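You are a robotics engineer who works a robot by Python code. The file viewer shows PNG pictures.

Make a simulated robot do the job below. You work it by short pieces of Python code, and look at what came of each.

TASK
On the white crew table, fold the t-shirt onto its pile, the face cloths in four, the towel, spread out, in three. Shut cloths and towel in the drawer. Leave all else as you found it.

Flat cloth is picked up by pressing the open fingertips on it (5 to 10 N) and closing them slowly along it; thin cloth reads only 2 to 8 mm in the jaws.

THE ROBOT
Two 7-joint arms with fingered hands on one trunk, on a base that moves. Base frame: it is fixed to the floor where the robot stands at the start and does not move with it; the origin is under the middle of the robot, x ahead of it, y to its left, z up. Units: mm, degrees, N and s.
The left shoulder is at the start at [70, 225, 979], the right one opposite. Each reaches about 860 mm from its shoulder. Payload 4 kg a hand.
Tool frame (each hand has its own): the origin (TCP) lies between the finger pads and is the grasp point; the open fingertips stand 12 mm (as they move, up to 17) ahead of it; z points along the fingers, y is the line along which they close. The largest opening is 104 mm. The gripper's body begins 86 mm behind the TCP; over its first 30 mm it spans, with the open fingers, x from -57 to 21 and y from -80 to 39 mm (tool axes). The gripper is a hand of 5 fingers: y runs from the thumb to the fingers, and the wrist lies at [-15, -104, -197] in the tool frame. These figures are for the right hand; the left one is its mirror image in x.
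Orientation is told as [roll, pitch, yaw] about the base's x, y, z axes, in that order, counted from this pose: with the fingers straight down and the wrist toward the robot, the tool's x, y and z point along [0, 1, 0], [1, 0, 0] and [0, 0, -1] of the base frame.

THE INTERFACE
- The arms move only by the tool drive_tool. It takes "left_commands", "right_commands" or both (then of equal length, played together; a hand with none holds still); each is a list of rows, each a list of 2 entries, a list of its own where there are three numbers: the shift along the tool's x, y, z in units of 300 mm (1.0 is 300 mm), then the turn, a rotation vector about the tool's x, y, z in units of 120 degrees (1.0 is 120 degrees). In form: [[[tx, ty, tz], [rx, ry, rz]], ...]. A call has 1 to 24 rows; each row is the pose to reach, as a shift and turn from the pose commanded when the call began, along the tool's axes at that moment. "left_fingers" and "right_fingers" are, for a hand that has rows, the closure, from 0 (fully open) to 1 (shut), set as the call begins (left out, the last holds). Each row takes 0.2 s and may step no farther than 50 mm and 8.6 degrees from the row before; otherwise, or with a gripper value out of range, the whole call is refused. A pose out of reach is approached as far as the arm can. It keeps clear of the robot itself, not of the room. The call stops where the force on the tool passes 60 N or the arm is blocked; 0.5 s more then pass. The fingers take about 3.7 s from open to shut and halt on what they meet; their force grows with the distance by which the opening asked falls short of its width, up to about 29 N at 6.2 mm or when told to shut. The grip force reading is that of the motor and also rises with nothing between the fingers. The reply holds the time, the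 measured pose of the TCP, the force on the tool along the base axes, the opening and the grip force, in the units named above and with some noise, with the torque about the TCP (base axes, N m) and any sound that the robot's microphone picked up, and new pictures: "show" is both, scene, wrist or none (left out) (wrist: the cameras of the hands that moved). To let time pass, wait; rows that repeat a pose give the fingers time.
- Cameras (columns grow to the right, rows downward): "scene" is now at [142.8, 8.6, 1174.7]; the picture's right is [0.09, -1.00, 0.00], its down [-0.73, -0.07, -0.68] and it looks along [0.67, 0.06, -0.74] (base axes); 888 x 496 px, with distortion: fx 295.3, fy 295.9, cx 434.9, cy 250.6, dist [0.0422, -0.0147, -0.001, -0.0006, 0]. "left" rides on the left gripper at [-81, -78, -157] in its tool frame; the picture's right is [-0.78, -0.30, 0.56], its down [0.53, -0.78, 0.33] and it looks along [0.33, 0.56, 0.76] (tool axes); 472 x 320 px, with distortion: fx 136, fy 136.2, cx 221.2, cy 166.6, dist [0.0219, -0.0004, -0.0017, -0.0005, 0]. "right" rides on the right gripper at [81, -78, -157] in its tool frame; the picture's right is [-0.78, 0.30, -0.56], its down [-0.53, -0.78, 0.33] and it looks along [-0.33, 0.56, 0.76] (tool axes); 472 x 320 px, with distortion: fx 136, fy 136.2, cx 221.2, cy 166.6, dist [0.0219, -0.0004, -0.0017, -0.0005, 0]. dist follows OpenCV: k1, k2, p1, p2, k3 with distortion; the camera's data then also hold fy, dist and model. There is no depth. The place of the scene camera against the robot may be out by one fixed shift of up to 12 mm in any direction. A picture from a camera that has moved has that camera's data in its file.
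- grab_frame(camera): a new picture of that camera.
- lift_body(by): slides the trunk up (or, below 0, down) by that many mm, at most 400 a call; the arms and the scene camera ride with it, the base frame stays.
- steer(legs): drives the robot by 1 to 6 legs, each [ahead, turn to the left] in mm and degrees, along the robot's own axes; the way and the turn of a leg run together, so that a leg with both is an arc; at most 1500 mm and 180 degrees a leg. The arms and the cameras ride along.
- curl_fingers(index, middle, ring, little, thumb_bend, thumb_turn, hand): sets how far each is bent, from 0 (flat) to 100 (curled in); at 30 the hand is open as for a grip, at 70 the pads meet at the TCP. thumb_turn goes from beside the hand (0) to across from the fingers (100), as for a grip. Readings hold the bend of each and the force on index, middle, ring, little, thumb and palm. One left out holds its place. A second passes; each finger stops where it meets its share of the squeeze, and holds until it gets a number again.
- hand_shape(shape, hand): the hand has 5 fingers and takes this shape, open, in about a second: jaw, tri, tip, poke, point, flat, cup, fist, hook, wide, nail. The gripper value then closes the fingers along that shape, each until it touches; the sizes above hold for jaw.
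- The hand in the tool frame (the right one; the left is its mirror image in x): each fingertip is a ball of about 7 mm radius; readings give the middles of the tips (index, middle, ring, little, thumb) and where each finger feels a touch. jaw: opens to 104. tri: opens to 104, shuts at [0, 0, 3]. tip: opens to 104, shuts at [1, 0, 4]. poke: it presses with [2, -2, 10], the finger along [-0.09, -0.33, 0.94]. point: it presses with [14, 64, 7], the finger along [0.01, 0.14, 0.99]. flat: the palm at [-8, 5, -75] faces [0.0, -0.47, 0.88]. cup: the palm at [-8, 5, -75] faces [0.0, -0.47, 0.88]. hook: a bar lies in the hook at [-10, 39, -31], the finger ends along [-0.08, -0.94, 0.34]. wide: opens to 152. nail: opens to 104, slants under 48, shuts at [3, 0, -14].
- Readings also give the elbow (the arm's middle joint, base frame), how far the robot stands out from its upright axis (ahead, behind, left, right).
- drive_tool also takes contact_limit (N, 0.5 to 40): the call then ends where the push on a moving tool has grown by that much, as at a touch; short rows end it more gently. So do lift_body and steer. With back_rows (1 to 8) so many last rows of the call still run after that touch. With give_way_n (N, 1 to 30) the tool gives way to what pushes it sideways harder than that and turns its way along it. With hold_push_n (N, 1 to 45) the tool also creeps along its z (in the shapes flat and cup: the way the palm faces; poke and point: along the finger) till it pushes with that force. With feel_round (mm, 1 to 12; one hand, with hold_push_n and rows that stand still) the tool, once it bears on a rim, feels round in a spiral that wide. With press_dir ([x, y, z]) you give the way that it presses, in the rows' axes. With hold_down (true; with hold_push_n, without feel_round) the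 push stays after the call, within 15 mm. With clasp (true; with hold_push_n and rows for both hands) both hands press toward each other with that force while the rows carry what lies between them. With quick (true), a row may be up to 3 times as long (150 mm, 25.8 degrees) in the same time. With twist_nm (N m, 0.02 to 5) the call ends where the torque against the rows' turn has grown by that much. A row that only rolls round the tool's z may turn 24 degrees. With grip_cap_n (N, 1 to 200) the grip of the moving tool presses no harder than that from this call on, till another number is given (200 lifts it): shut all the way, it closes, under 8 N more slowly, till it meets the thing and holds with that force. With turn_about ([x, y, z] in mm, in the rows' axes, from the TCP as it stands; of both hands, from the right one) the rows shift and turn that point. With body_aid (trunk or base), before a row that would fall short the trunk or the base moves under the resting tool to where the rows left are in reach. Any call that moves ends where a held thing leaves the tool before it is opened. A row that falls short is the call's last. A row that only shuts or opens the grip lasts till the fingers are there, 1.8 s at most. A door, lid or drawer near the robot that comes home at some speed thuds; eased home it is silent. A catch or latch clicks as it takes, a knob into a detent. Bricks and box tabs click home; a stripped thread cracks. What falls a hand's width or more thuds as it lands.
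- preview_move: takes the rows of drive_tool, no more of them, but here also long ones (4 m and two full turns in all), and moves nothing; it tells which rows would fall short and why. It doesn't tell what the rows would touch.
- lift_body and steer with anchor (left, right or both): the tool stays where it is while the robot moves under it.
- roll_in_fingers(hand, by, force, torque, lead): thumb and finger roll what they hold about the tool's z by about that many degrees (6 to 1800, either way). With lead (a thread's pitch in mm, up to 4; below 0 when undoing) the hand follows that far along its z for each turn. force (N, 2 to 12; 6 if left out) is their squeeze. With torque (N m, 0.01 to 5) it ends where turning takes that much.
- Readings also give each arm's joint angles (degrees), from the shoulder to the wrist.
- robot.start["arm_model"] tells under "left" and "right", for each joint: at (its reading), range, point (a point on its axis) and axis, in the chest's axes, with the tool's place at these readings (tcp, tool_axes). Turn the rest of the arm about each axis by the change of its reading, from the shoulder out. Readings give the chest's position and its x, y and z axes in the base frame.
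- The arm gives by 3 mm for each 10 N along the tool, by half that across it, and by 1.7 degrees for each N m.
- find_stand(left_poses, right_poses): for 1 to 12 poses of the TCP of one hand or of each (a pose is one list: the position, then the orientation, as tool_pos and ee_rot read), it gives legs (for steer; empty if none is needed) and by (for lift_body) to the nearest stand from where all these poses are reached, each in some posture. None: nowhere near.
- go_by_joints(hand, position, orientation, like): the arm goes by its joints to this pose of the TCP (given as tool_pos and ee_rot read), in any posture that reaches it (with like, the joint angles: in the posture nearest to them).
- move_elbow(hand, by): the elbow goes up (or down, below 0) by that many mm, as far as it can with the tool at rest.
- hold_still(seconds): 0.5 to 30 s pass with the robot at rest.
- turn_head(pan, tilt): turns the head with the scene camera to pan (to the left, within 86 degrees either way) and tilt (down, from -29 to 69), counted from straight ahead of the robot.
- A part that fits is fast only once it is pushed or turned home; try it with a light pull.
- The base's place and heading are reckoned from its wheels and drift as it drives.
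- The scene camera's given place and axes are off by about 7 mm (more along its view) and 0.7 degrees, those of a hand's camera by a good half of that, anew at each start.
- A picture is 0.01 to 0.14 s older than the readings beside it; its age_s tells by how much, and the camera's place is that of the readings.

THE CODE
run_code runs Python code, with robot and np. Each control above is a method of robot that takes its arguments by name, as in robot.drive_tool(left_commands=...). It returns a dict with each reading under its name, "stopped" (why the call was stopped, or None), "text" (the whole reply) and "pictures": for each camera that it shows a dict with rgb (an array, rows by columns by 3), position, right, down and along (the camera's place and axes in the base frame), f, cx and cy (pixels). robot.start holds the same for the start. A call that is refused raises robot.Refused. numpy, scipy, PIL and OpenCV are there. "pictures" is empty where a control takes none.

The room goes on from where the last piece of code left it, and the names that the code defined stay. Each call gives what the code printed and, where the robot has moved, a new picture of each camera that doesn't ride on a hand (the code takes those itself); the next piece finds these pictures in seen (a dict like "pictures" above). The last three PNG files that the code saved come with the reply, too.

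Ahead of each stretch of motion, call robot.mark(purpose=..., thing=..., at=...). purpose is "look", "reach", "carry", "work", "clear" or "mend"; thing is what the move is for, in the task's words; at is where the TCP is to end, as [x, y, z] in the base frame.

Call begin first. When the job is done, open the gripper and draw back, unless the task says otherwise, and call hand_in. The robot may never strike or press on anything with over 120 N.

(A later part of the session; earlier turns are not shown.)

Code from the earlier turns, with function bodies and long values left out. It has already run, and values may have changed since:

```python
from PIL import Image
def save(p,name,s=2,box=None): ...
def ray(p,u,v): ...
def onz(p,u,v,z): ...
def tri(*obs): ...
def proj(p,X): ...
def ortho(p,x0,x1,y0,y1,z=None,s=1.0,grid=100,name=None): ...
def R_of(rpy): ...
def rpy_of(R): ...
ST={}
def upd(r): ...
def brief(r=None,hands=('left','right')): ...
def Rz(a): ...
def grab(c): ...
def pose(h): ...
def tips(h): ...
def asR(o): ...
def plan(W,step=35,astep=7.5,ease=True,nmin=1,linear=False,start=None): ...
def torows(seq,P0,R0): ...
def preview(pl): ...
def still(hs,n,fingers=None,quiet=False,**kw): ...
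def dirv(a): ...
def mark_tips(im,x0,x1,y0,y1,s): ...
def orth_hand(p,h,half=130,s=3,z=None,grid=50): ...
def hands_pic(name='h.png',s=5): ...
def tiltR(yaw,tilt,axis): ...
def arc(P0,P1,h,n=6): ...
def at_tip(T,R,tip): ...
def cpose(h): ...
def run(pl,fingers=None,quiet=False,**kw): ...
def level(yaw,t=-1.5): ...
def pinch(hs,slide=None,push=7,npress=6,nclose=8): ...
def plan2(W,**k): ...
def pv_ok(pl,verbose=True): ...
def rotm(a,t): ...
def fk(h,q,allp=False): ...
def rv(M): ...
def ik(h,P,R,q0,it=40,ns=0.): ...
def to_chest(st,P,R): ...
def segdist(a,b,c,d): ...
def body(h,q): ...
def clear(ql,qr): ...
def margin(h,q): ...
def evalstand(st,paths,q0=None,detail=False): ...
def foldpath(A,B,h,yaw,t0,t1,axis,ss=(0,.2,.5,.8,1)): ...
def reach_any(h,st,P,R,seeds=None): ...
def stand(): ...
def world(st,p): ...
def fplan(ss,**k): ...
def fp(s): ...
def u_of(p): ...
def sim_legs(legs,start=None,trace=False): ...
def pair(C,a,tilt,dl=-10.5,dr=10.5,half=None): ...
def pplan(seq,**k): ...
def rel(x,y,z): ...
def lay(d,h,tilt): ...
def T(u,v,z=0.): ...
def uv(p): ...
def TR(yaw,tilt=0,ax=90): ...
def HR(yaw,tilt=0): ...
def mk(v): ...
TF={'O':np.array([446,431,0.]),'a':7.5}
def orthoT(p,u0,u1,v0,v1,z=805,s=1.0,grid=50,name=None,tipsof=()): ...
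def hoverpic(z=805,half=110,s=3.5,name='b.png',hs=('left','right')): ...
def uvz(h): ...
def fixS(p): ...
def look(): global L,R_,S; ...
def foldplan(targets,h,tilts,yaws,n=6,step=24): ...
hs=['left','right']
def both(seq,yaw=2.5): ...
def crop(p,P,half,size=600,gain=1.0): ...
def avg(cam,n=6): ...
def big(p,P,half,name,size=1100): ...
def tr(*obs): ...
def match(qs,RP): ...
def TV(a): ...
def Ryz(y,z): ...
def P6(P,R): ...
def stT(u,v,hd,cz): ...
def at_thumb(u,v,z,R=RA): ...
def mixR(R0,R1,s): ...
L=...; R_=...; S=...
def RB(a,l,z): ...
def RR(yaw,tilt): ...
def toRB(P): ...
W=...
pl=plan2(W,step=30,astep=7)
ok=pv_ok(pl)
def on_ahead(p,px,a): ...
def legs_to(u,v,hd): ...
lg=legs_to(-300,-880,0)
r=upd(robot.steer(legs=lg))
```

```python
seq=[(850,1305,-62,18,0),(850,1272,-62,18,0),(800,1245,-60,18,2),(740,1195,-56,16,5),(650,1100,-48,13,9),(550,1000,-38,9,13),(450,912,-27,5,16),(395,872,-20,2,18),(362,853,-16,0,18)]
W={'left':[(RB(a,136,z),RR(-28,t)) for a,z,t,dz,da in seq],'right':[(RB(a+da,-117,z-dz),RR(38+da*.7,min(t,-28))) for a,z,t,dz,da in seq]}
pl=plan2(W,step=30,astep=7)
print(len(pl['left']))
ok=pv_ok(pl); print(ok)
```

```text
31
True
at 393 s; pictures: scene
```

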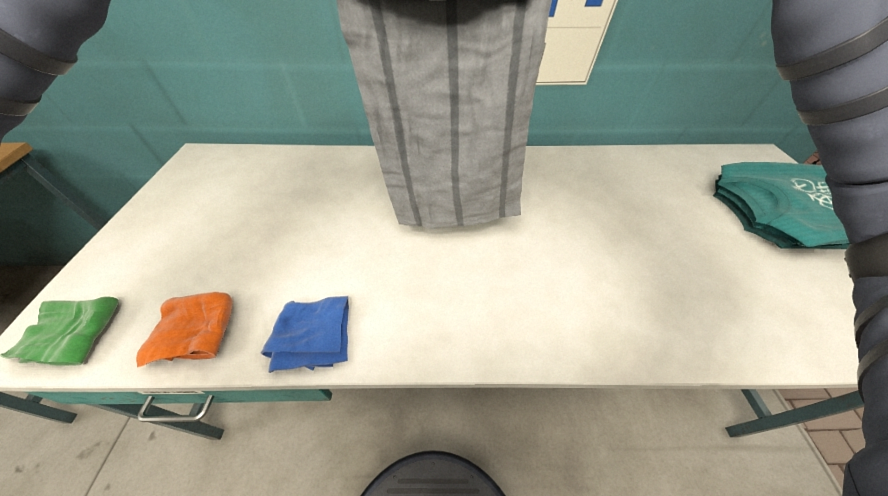

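```python
robot.mark(purpose='work',thing='towel',at=list(map(float,RB(362,136,853))))
pl=plan2({h:W[h][:5] for h in W},step=30,astep=7)
r=run(pl)
look()
save(S,'s.png',3,box=(300,50,640,300))
Image.fromarray(np.hstack([np.array(Image.fromarray(L['rgb']).resize((944,640))),np.array(Image.fromarray(R_['rgb']).resize((944,640)))])).save('b.png')
```

```text
left joints allow a turn about the tool's z of : [20.0, -120.0]
   right joints allow a turn about the tool's z of : [0.0, 0.0]
left pos [883.2, -257.0, 1099.8] rot [0.0, -47.9, -19.2] F [1.4, -1.5, -1.2] w 0.0 gf 29.1 ff [0.1, 0.1, 0.1, 0.0, 0.0, 0.0] elb [445.0, -6.0, 1046.0]
right pos [929.5, -505.7, 1087.9] rot [0.0, -47.8, 53.0] F [-2.8, -0.1, -0.8] w 0.0 gf 29.0 ff [0.0, 0.1, 0.0, 0.1, 0.1, 0.1] elb [593.0, -894.0, 1063.9]
t 398.2 base [260.6, -489.1, 8.6] chest [258.8, -489.3, 1200.5]
at 399 s; pictures: scene, s.png, b.png
```

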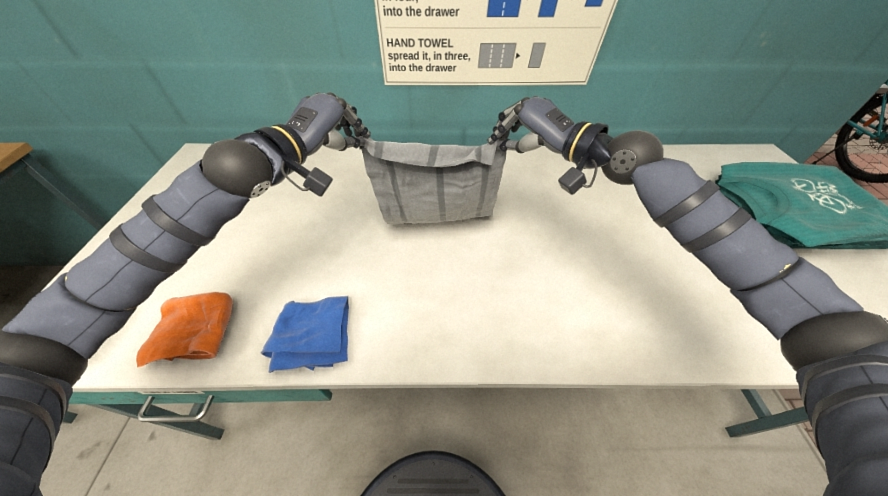

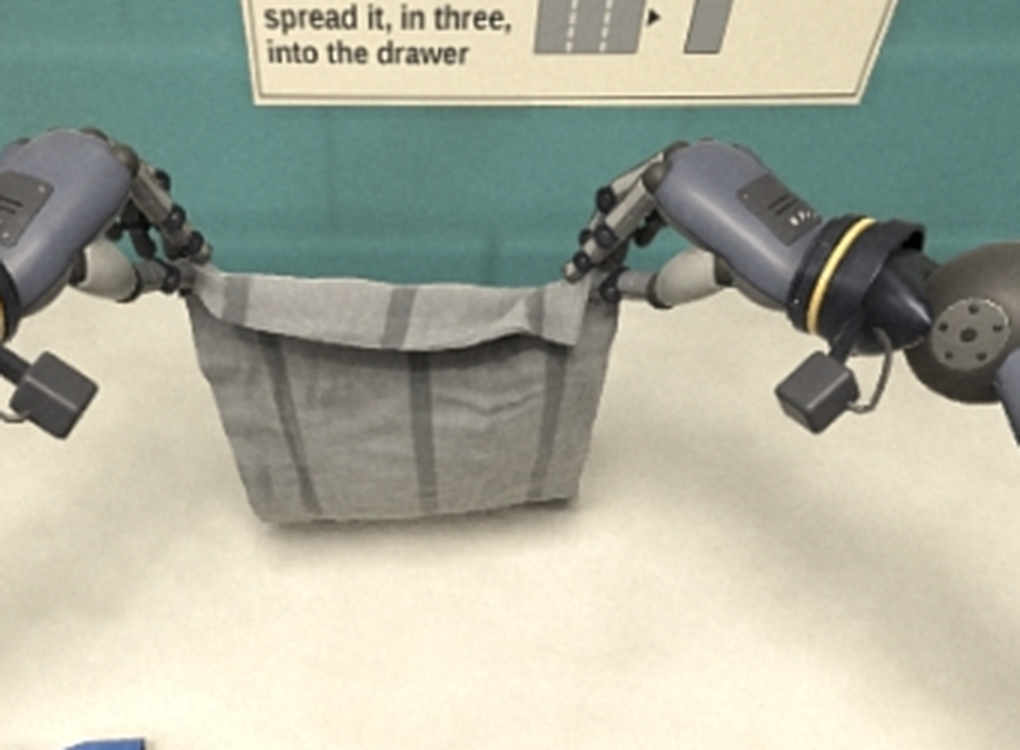

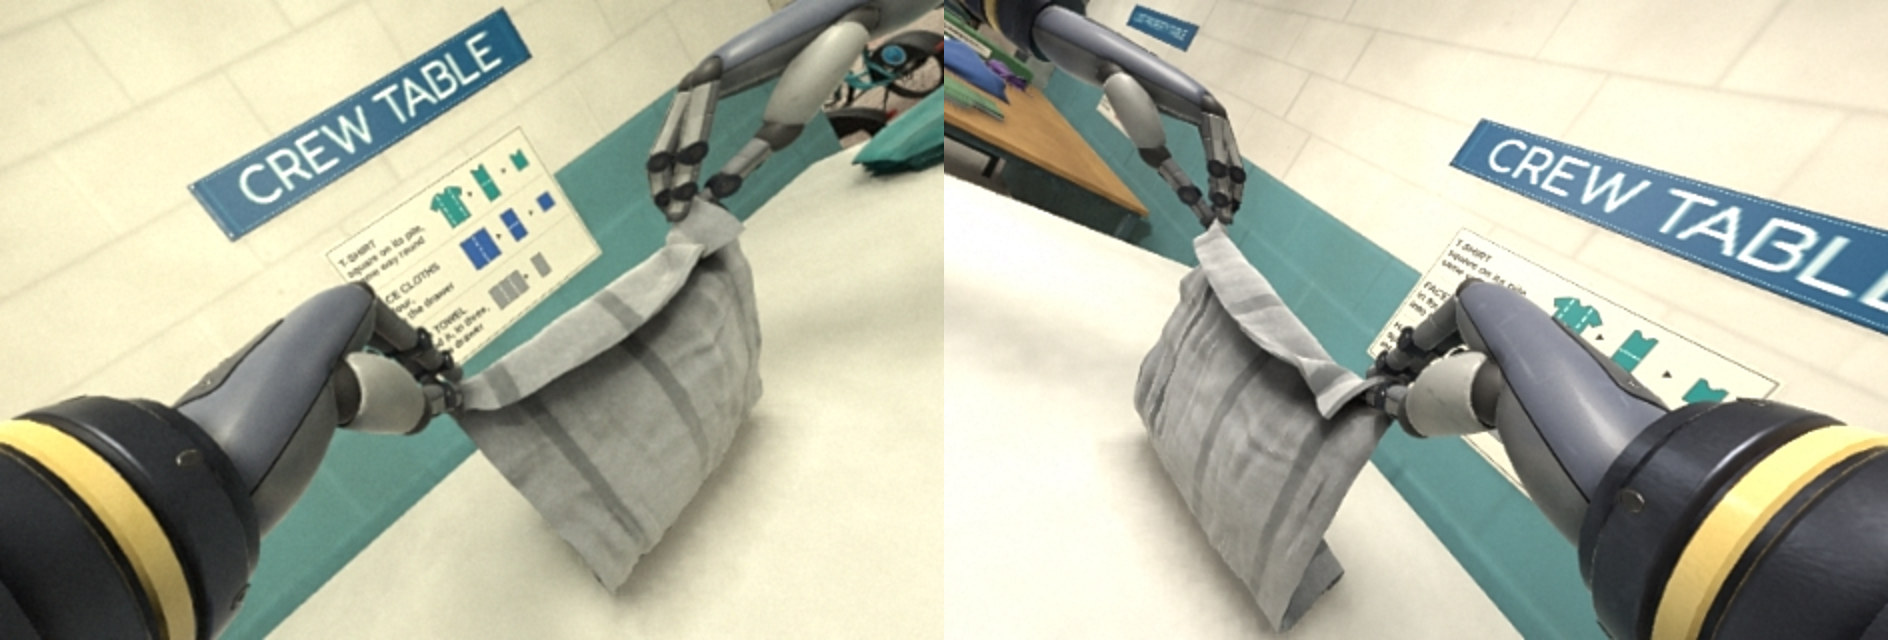

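```python
print(ST['right_joint angles'],ST['left_joint angles'])
pl=plan2({h:W[h][5:] for h in W},step=26,astep=7)
ok=pv_ok(pl)
if ok:
    r=run(pl)
    look()
    orthoT(S,-30,620,-1150,-650,z=805,s=1.6,grid=50,name='s.png')
    Image.fromarray(np.hstack([np.array(Image.fromarray(L['rgb']).resize((944,640))),np.array(Image.fromarray(R_['rgb']).resize((944,640)))])).save('b.png')
```

```text
[52.4, 45.3, -46.5, 97.1, 82.1, -22.4, -15.9] [46.6, 45.3, -41.1, 109.8, 29.3, -33.0, 33.7]
   left joints allow a turn about the tool's z of : [290.0, -100.0]
   right joints allow a turn about the tool's z of : [80.0, -10.0]
left pos [597.8, -299.8, 852.7] rot [0.1, -15.9, -19.5] F [0.4, -1.1, -1.2] w 0.0 gf 29.3 ff [0.0, 0.0, 0.1, 0.0, 0.0, 0.0] elb [271.0, 15.0, 1013.0]
right pos [654.1, -546.9, 852.1] rot [0.1, -28.2, 59.0] F [-0.5, 1.2, 0.3] w 0.0 gf 29.2 ff [0.0, 0.1, 0.0, 0.0, 0.0, 0.1] elb [418.0, -978.0, 1029.0]
t 402.9 base [260.6, -489.1, 8.6] chest [258.9, -489.3, 1200.7]
at 403 s; pictures: scene, s.png, b.png
```

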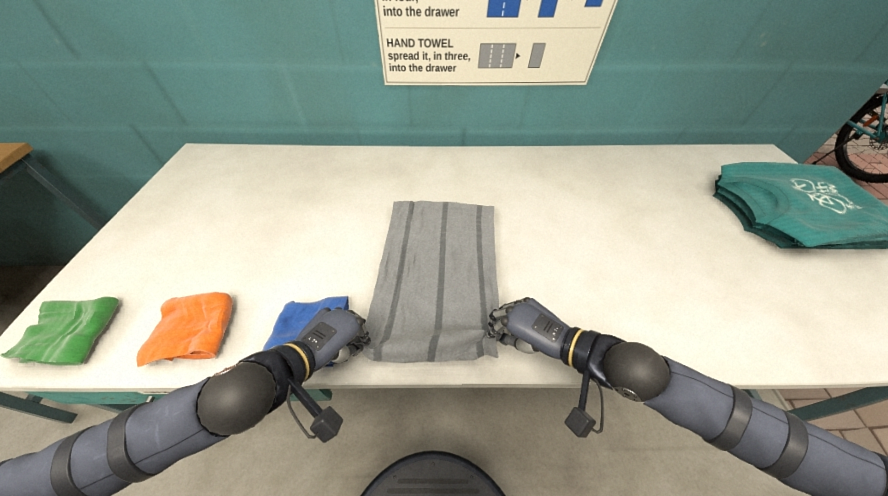

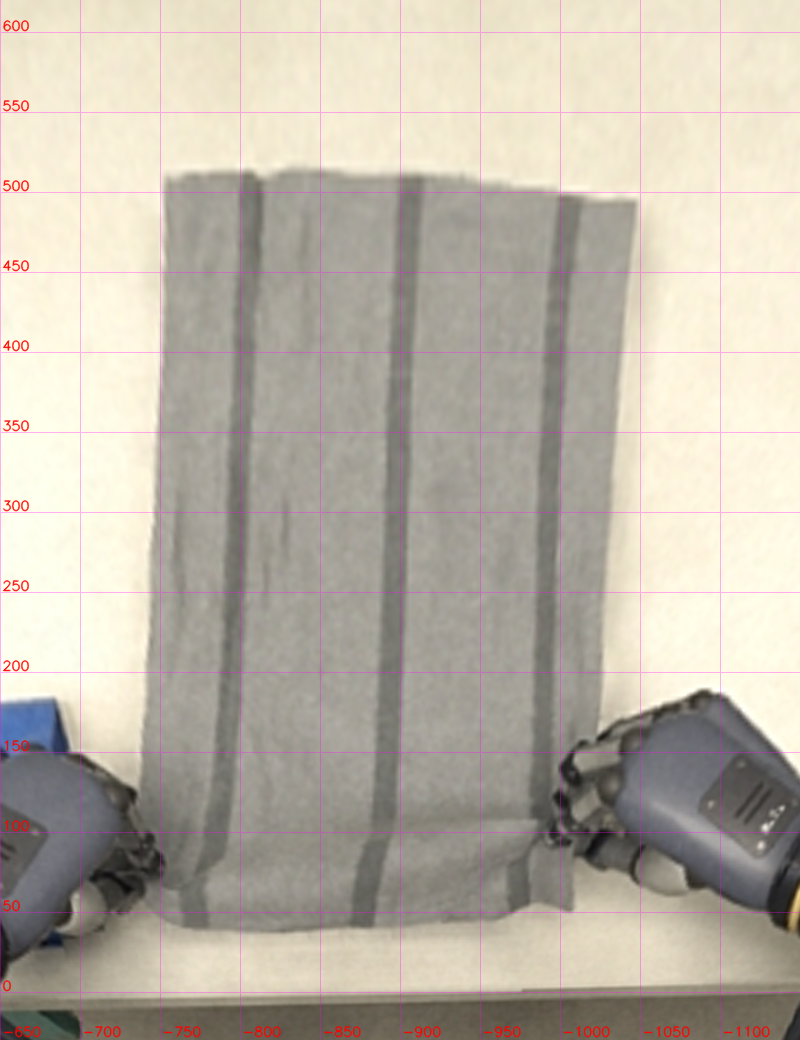

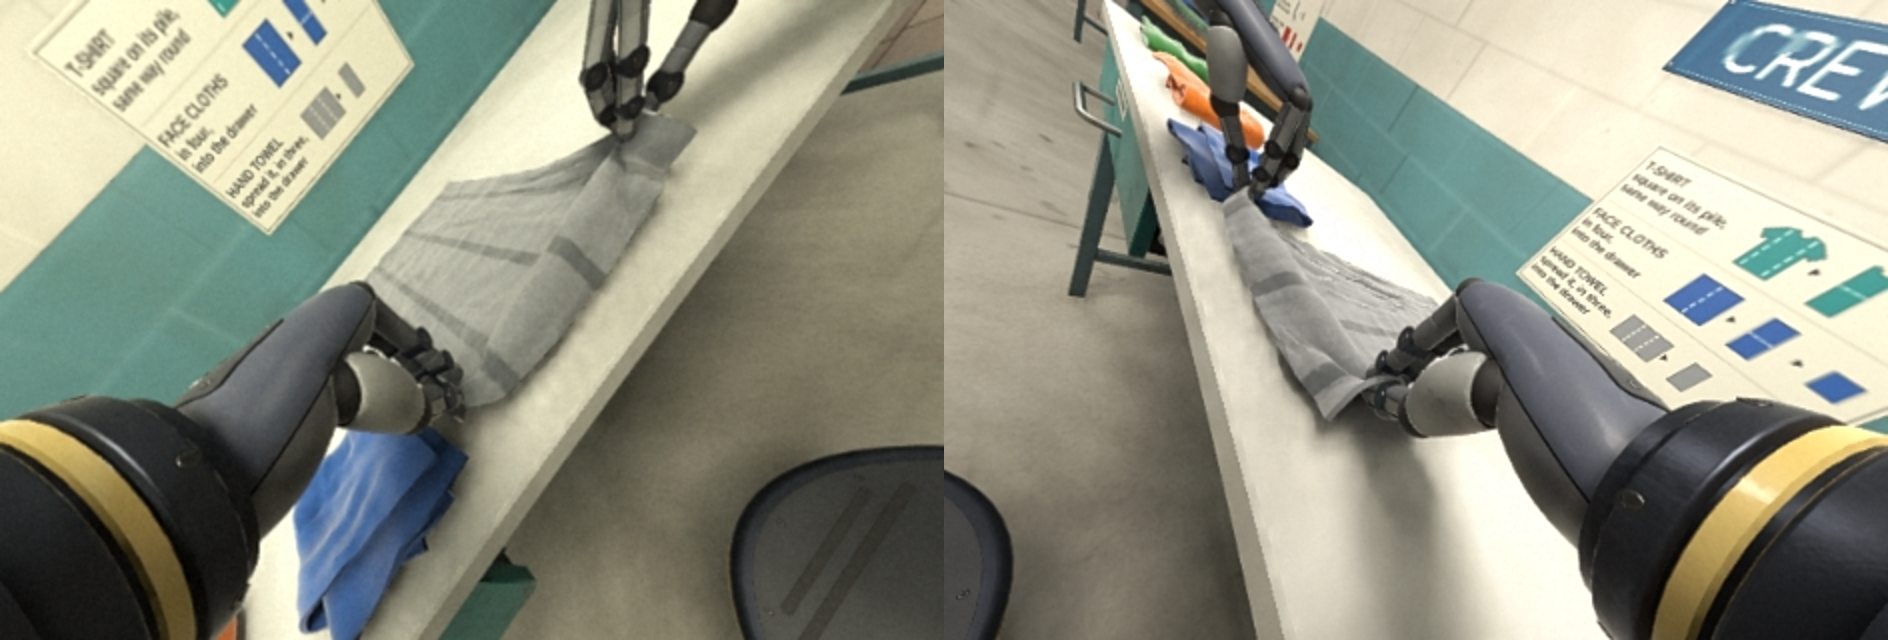

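```python
Rr=RR(50,-28)
pl=plan2({'left':[(RB(360,130,824),RR(-14,-5))],'right':[(RB(378,-124,830),Rr)]},step=10)
r=run(pl,quiet=True)
robot.mark(purpose='clear',thing='towel',at=list(map(float,T(340,-775,870))))
r=still(hs,4,fingers={'left':0.66,'right':0.66},quiet=True)
W={'left':[(RB(358,131,850),RR(-12,-5)),(RB(390,128,890),RR(-8,-3)),(T(250,-770,895),HR(-4,0)),(T(338,-774,872),HR(-3,0))],
   'right':[(RB(364,-150,836),Rr),(RB(375,-175,885),RR(42,-22)),(T(240,-1035,900),HR(12,-6)),(T(325,-1012,872),HR(-3,0))]}
pl=plan2(W,step=24,astep=8)
ok=pv_ok(pl)
if ok:
    r=run(pl)
    S=avg('scene',3);L=avg('left',3);R_=avg('right',3)
    a=orthoT(S,-20,560,-1090,-700,z=805,s=1.55,grid=25,tipsof=hs)
    b=orthoT(L,-20,560,-1090,-700,z=805,s=1.55,grid=25,tipsof=hs)
    c=orthoT(R_,-20,560,-1090,-700,z=805,s=1.55,grid=25,tipsof=hs)
    Image.fromarray(np.hstack([a,b,c])).save('b.png')
```

```text
left joints allow a turn about the tool's z of : [100.0, -100.0]
   right joints allow a turn about the tool's z of : [110.0, -120.0]
left pos [882.1, -291.6, 871.1] rot [0.1, 0.4, 4.6] F [-1.5, -0.9, 0.2] w 35.6 gf 0.0 ff [0.0, 0.0, 0.0, 0.1, 0.0, 0.0] elb [515.0, -146.0, 980.0]
right pos [899.6, -529.1, 873.4] rot [0.5, -0.1, 4.7] F [-1.0, -0.8, -0.9] w 36.6 gf 0.0 ff [0.1, 0.0, 0.1, 0.0, 0.0, 0.1] elb [589.0, -761.0, 968.0]
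t 409.5 base [260.6, -489.1, 8.6] chest [258.6, -489.4, 1200.2]
at 409 s; pictures: scene, b.png
```

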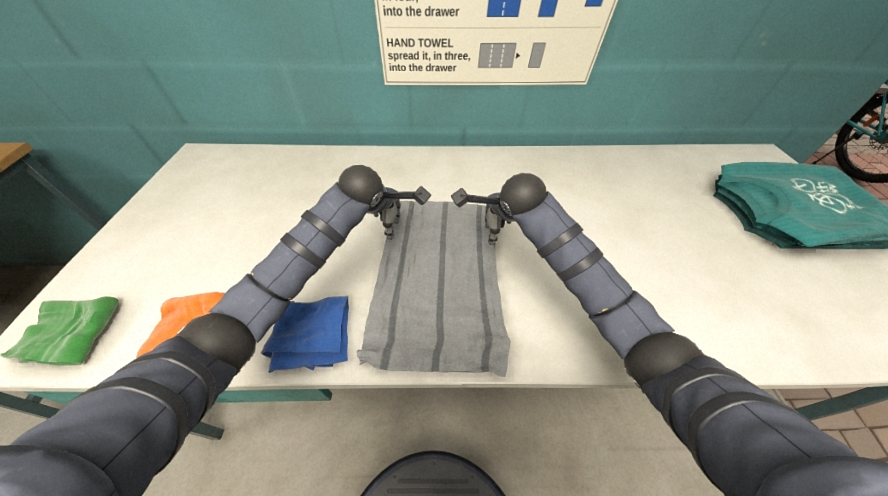

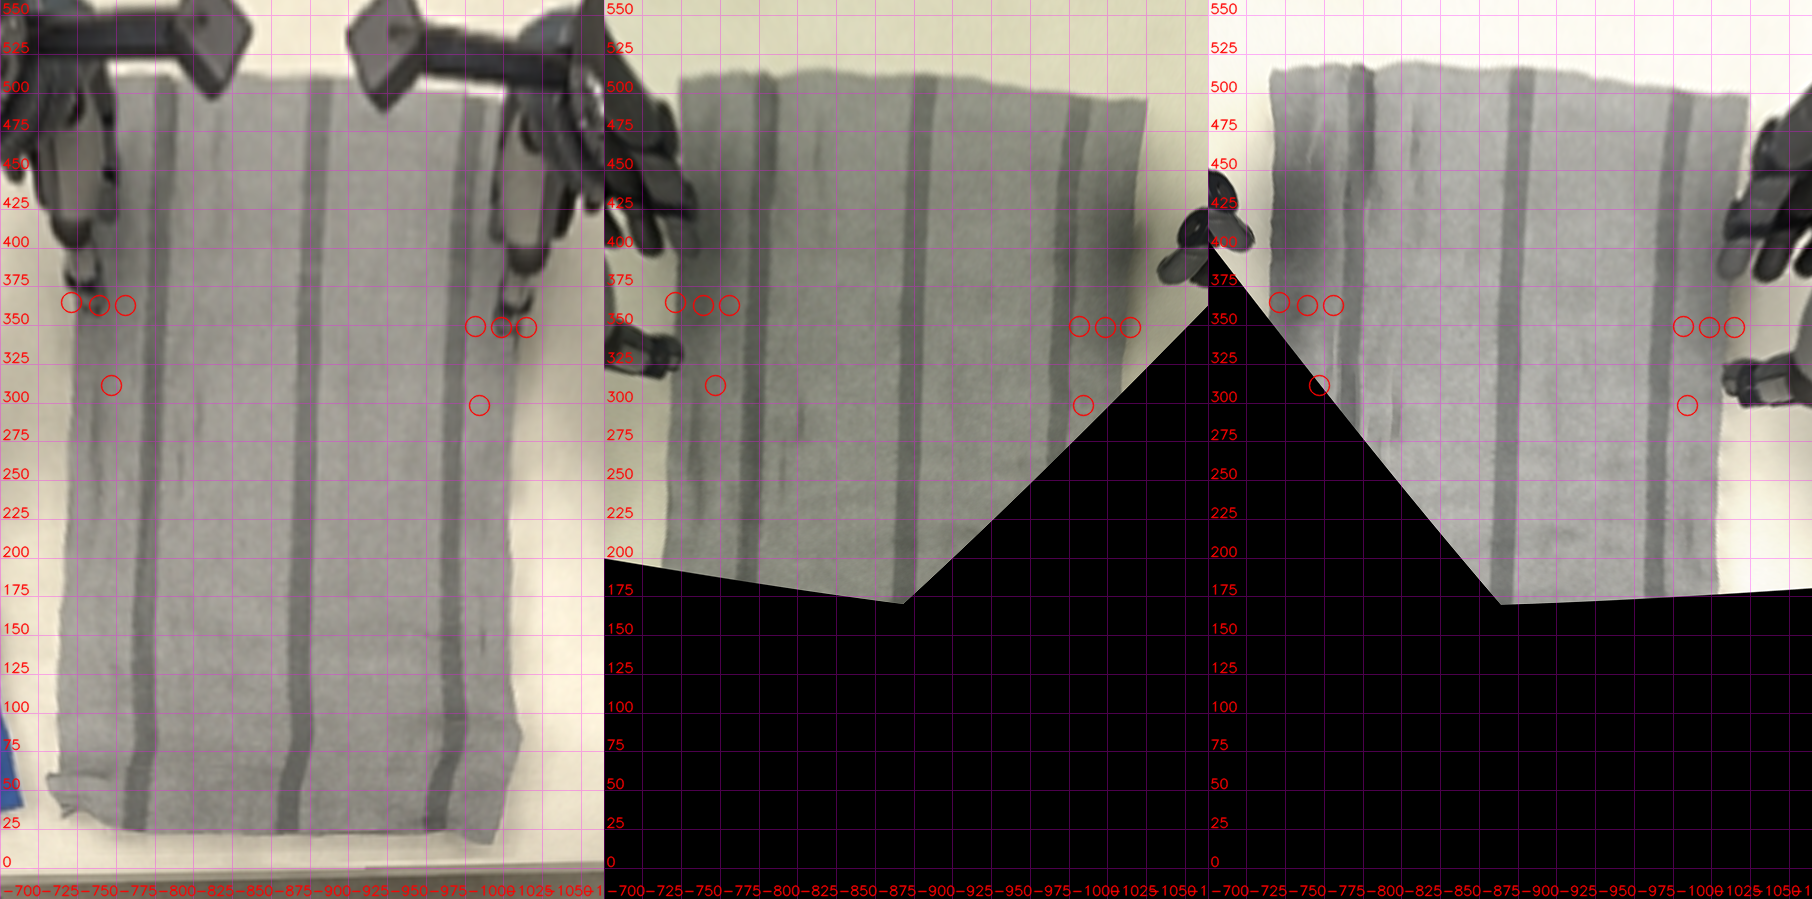

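```python
GL=(346,-774);GR=(333,-1012)
robot.mark(purpose='reach',thing='towel',at=list(map(float,T(*GL,815))))
pl=plan2({'left':[(T(*GL,845),HR(-3,0)),(T(*GL,823),HR(-3,0))],'right':[(T(*GR,845),HR(-3,0)),(T(*GR,823),HR(-3,0))]},step=16)
r=run(pl,fingers={'left':0.64,'right':0.64},quiet=True)
r=pinch(hs,push=7,nclose=8)
look()
a=orthoT(S,-20,560,-1090,-700,z=805,s=1.55,grid=25,tipsof=hs)
b=orthoT(L,-20,560,-1090,-700,z=805,s=1.55,grid=25,tipsof=hs)
Image.fromarray(np.hstack([a,b])).save('b.png')
for tl in (-20,-10):
  for yw in (0,12):
    pl=foldplan({'left':T(54,-766,828),'right':T(48,-1004,828)},112,{'left':tl,'right':tl},{'left':-3-yw,'right':-3+yw})
    print(tl,yw,pv_ok(pl))
```

```text
pressed {'left': ([890.7, -291.1, 814.4], [-1.5, 0.9, 6.8], 37.3), 'right': ([908.7, -529.4, 814.2], [-1.8, -0.9, 7.2], 36.8)}
   left_mean force : [-0.9, -0.76, 6.43]
   right_mean force : [-0.74, 0.92, 7.07]
   left joints allow a turn about the tool's z of : [90.0, -90.0]
   right joints allow a turn about the tool's z of : [100.0, -110.0]
left pos [890.4, -291.5, 814.5] rot [0.1, -0.5, 4.6] F [-0.8, -1.2, 6.3] w 0.0 gf 29.1 ff [0.1, 0.1, 0.1, 0.0, 0.0, 0.1] elb [507.0, -153.0, 968.0]
right pos [908.4, -528.8, 815.9] rot [-0.1, -0.5, 4.2] F [-1.2, 0.5, 7.5] w 0.0 gf 28.6 ff [0.0, 0.0, 0.0, 0.1, 0.0, 0.1] elb [577.0, -754.0, 955.0]
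t 416.3 base [260.6, -489.1, 8.5] chest [256.5, -489.6, 1199.6]
PREVIEW: right hand would fall short: row 14, 15 (row 14: joint 4 at its end (1 is at the shoulder); short by 9.0 mm and 0.0 degrees; another posture of the arm reaches the last pose; with body_aid the robot looks for a place from which the rows are in reach)
-20 0 False
PREVIEW: left hand would fall short: row 15 (row 15: joint 4 at its end (1 is at the shoulder); short by 12.0 mm and 1.0 degrees; another posture of the arm reaches the last pose; with body_aid the robot looks for a place from which the rows are in reach) | right hand would fall short: row 13, 14, 15, 16 (row 13: joint 4 at its end (1 is at the shoulder); short by 4.0 mm and 0.0 degrees; another posture of the arm reaches the last pose; with body_aid the robot looks for a place from which the rows are in reach)
-20 12 False
-10 0 True
PREVIEW: right hand would fall short: row 14, 15, 16 (row 14: joint 4 at its end (1 is at the shoulder); short by 6.0 mm and 0.0 degrees; another posture of the arm reaches the last pose; with body_aid the robot looks for a place from which the rows are in reach)
-10 12 False
at 416 s; pictures: scene, b.png
```

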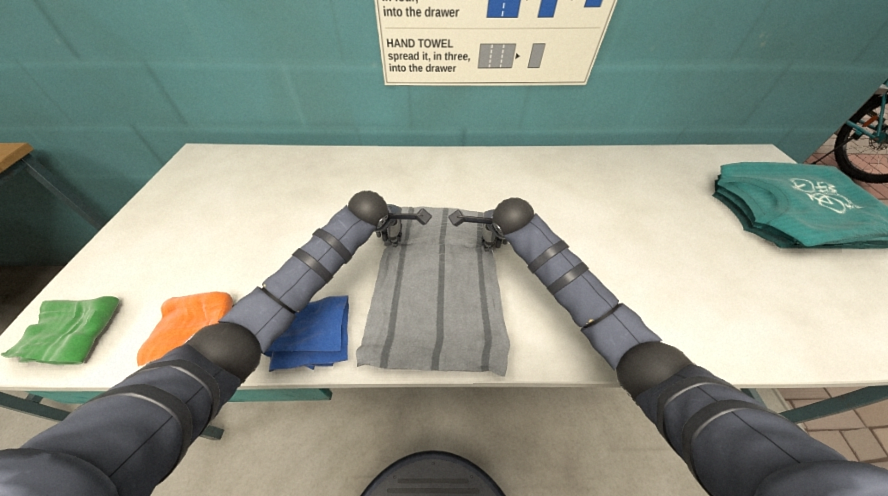

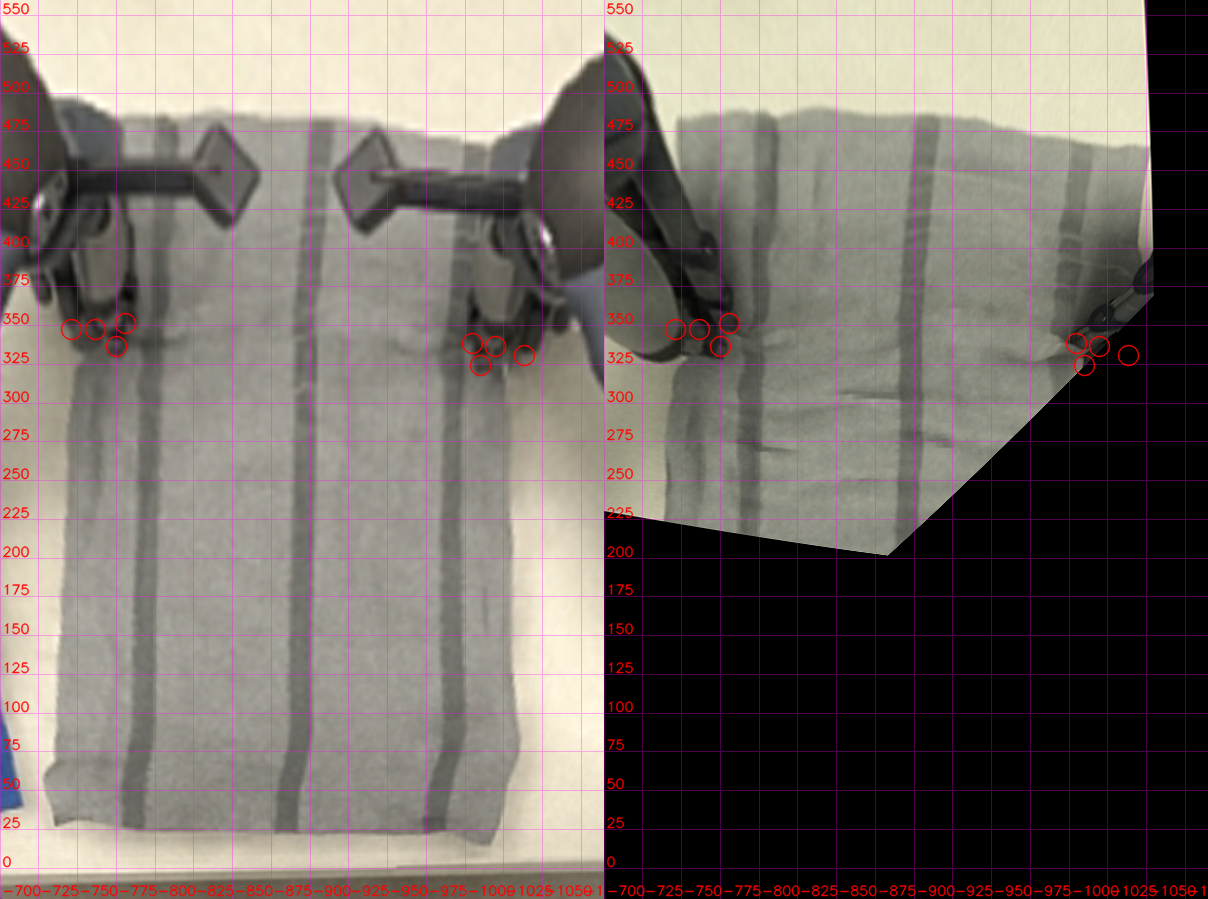

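```python
robot.mark(purpose='work',thing='towel',at=list(map(float,T(42,-763,832))))
pl=plan2({'left':[(T(340,-774,845),HR(-3,0))],'right':[(T(327,-1012,845),HR(-3,0))]},step=12)
r=run(pl,quiet=True)
r=upd(robot.steer(legs=[[-60,0]],anchor='both')); brief(r,hs)
tg={'left':T(44,-764,836),'right':T(39,-1003,836)}
pl=foldplan(tg,92,{'left':-25,'right':-25},{'left':-2,'right':-2},step=20)
ok=pv_ok(pl)
if ok:
    r=run(pl)
    look()
    a=orthoT(S,-20,280,-1070,-700,z=807,s=2.4,grid=25)
    Image.fromarray(a).save('s.png')
    Image.fromarray(np.hstack([np.array(Image.fromarray(L['rgb']).resize((944,640))),np.array(Image.fromarray(R_['rgb']).resize((944,640)))])).save('b.png')
```

```text
left pos [883.2, -291.5, 845.1] rot [0.1, 0.4, 4.2] F [0.4, -0.2, -1.2] w 0.0 gf 29.0 ff [0.0, 0.0, 0.0, 0.0, 0.0, 0.1] elb [489.0, -183.0, 1005.0]
right pos [901.6, -530.2, 845.1] rot [-0.2, 0.5, 4.9] F [-0.7, 0.4, -1.8] w 0.0 gf 29.3 ff [0.0, 0.0, 0.0, 0.0, 0.0, 0.0] elb [554.0, -733.0, 988.0]
t 419.4 base [194.6, -499.3, 9.0] chest [198.2, -498.8, 1199.6]
   left joints allow a turn about the tool's z of : [320.0, -80.0]
   right joints allow a turn about the tool's z of : [80.0, -320.0]
left pos [589.7, -321.1, 835.5] rot [0.0, -25.1, 5.6] F [-1.3, -1.0, -1.2] w 0.0 gf 28.7 ff [0.0, 0.1, 0.1, 0.1, 0.0, 0.0] elb [223.0, -80.0, 927.0]
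right pos [615.9, -557.9, 836.0] rot [0.2, -24.9, 5.3] F [-2.4, 0.0, 0.2] w 0.0 gf 28.8 ff [0.0, 0.1, 0.0, 0.0, 0.1, 0.0] elb [345.0, -881.0, 920.0]
t 424.1 base [194.8, -499.2, 9.0] chest [199.0, -498.7, 1200.1]
at 424 s; pictures: scene, s.png, b.png
```

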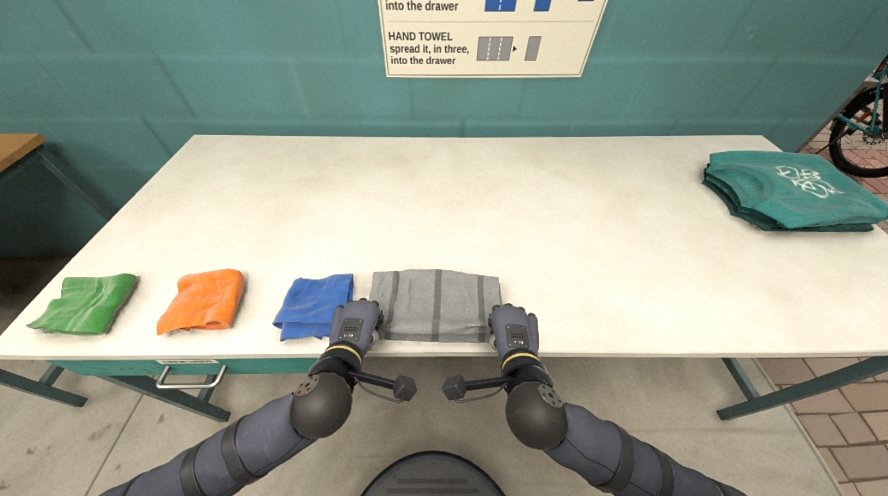

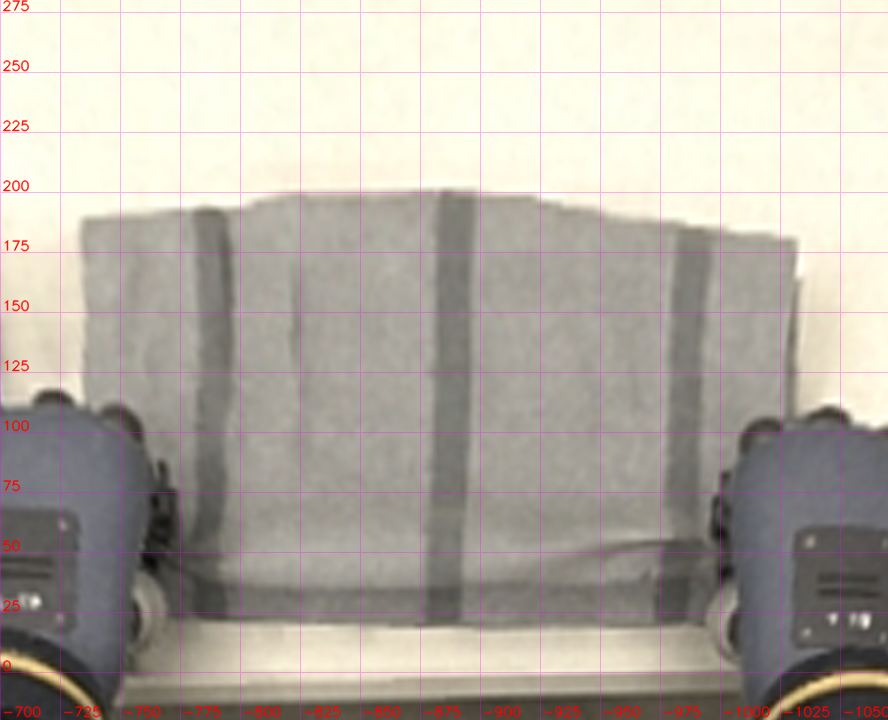

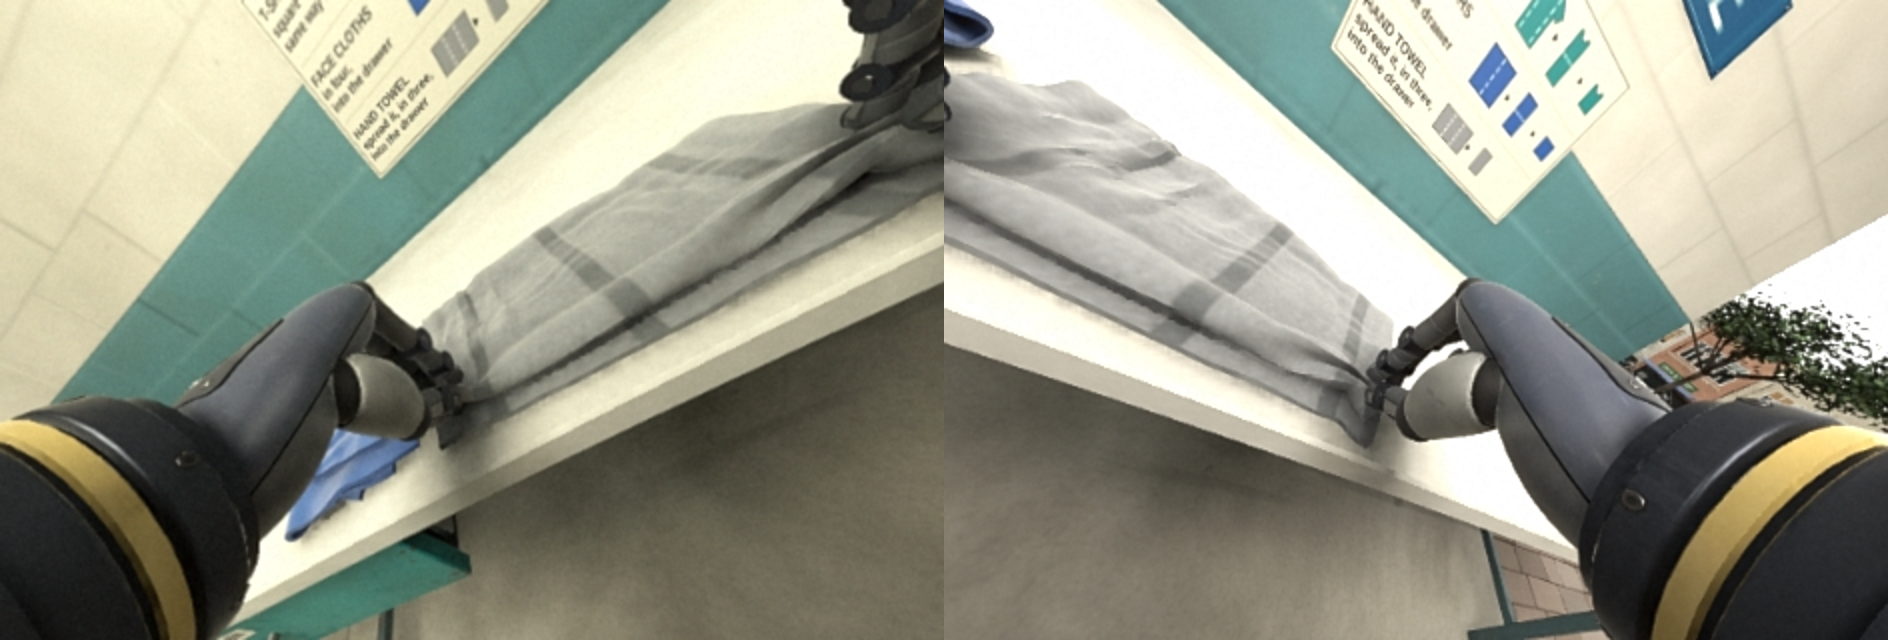

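```python
pl=plan2({'left':[(T(38,-764,829),HR(-2,-25))],'right':[(T(33,-1003,829),HR(-2,-25))]},step=6)
r=run(pl,quiet=True)
robot.mark(purpose='clear',thing='towel',at=list(map(float,T(-60,-640,880))))
r=still(hs,4,fingers={'left':0.62,'right':0.62},quiet=True)
W={'left':[(T(28,-764,848),HR(-2,-22)),(T(15,-745,885),HR(0,-18)),(T(-10,-640,890),HR(0,-18))],
   'right':[(T(23,-1003,848),HR(-2,-22)),(T(35,-1005,890),HR(-2,-12)),(T(130,-1005,900),HR(-2,0))]}
pl=plan2(W,step=22,astep=7)
ok=pv_ok(pl)
if ok:
    r=run(pl)
    S=avg('scene',3);L=avg('left',3);R_=avg('right',3)
    a=orthoT(S,-20,240,-1070,-700,z=810,s=2.4,grid=25)
    b=orthoT(R_,-20,240,-1070,-700,z=810,s=2.4,grid=25)
    Image.fromarray(np.hstack([a,b])).save('s.png')
    Image.fromarray(np.hstack([np.array(Image.fromarray(L['rgb']).resize((944,640))),np.array(Image.fromarray(R_['rgb']).resize((944,640)))])).save('b.png')
```

```text
PREVIEW: left hand would fall short: row 4, 5, 6, 7, 8, 9 (row 4: joint 4 at its end (1 is at the shoulder); short by 13.0 mm and 1.0 degrees; the last pose is in reach with the trunk moved by 50.0 mm; with body_aid the robot looks for a place from which the rows are in reach)
at 427 s; pictures: scene
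```

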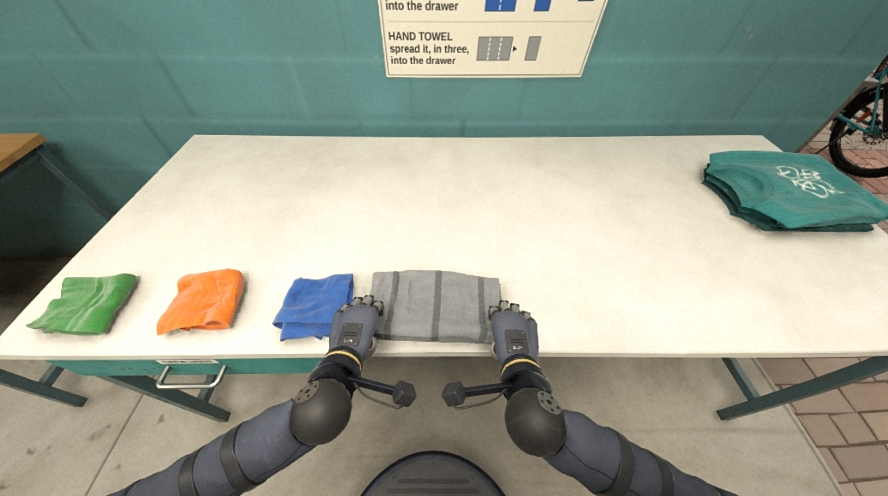

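```python
W={'left':[(T(30,-764,848),HR(-2,-18)),(T(25,-745,880),HR(3,-4)),(T(-15,-500,885),HR(15,-5))],
   'right':[(T(25,-1003,848),HR(-2,-18)),(T(45,-1005,885),HR(-2,-8)),(T(135,-1005,895),HR(-2,0))]}
pl=plan2(W,step=26,astep=7)
ok=pv_ok(pl)
if ok:
    r=run(pl)
    S=avg('scene',3);L=avg('left',3);R_=avg('right',3)
    a=orthoT(S,-20,240,-1070,-700,z=810,s=2.4,grid=25)
    b=orthoT(R_,-20,240,-1070,-700,z=810,s=2.4,grid=25)
    Image.fromarray(np.hstack([a,b])).save('s.png')
    Image.fromarray(np.hstack([np.array(Image.fromarray(L['rgb']).resize((944,640))),np.array(Image.fromarray(R_['rgb']).resize((944,640)))])).save('b.png')
```

```text
PREVIEW: left hand would fall short: row 8, 9, 10, 11, 12, 13, 14 (row 8: joint 4 at its end (1 is at the shoulder); short by 23.0 mm and 1.0 degrees; another posture of the arm reaches the last pose; with body_aid the robot looks for a place from which the rows are in reach)
at 427 s; pictures: scene
```

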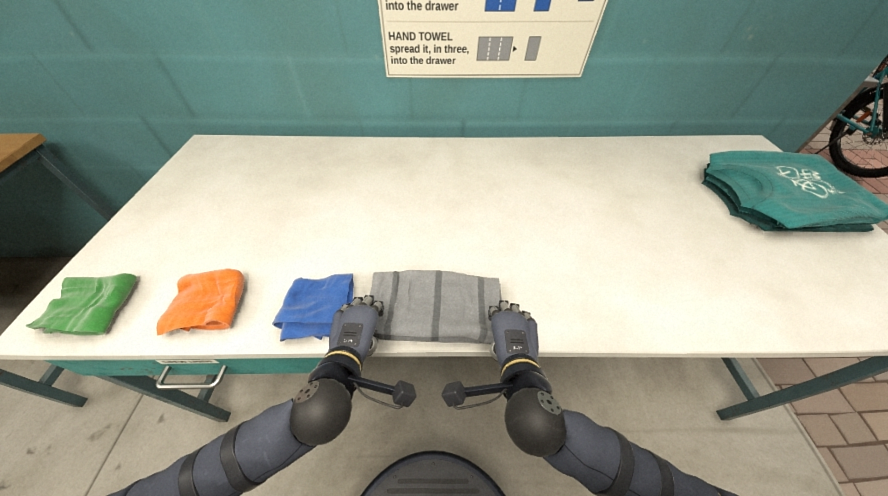

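```python
S=avg('scene',4)
big(S,T(-30,-380,730),95,'s.png',1500)
for px in [(160,385),(215,386),(168,366),(224,366)]: print(px,uv(onz(S,*px,718)).round())
print(uv(np.array(ST['chest position'])))
for tl in (-35,-50):
  for yw in (0,):
    W={'left':[(T(35,-764,850),HR(-2,-18)),(T(60,-735,885),HR(0,-4)),(T(40,-480,885),HR(0,-5)),(T(-70,-370,850),HR(0,-20)),(T(-85,-360,760),HR(yw,tl)),(T(-38,-360,718),HR(yw,tl)),(T(-380,-360,718),HR(yw,tl))]}
    pl=plan2(W,step=45,astep=8); print(tl,len(pl['left']),pv_ok(pl))
```

```text
(160, 385) [ -46. -313.]
(215, 386) [ -46. -427.]
(168, 366) [  -7. -306.]
(224, 366) [  -5. -426.]
[-366.22402905 -889.40717365]
-35 49 True
-50 53 True
at 427 s; pictures: scene, s.png
```

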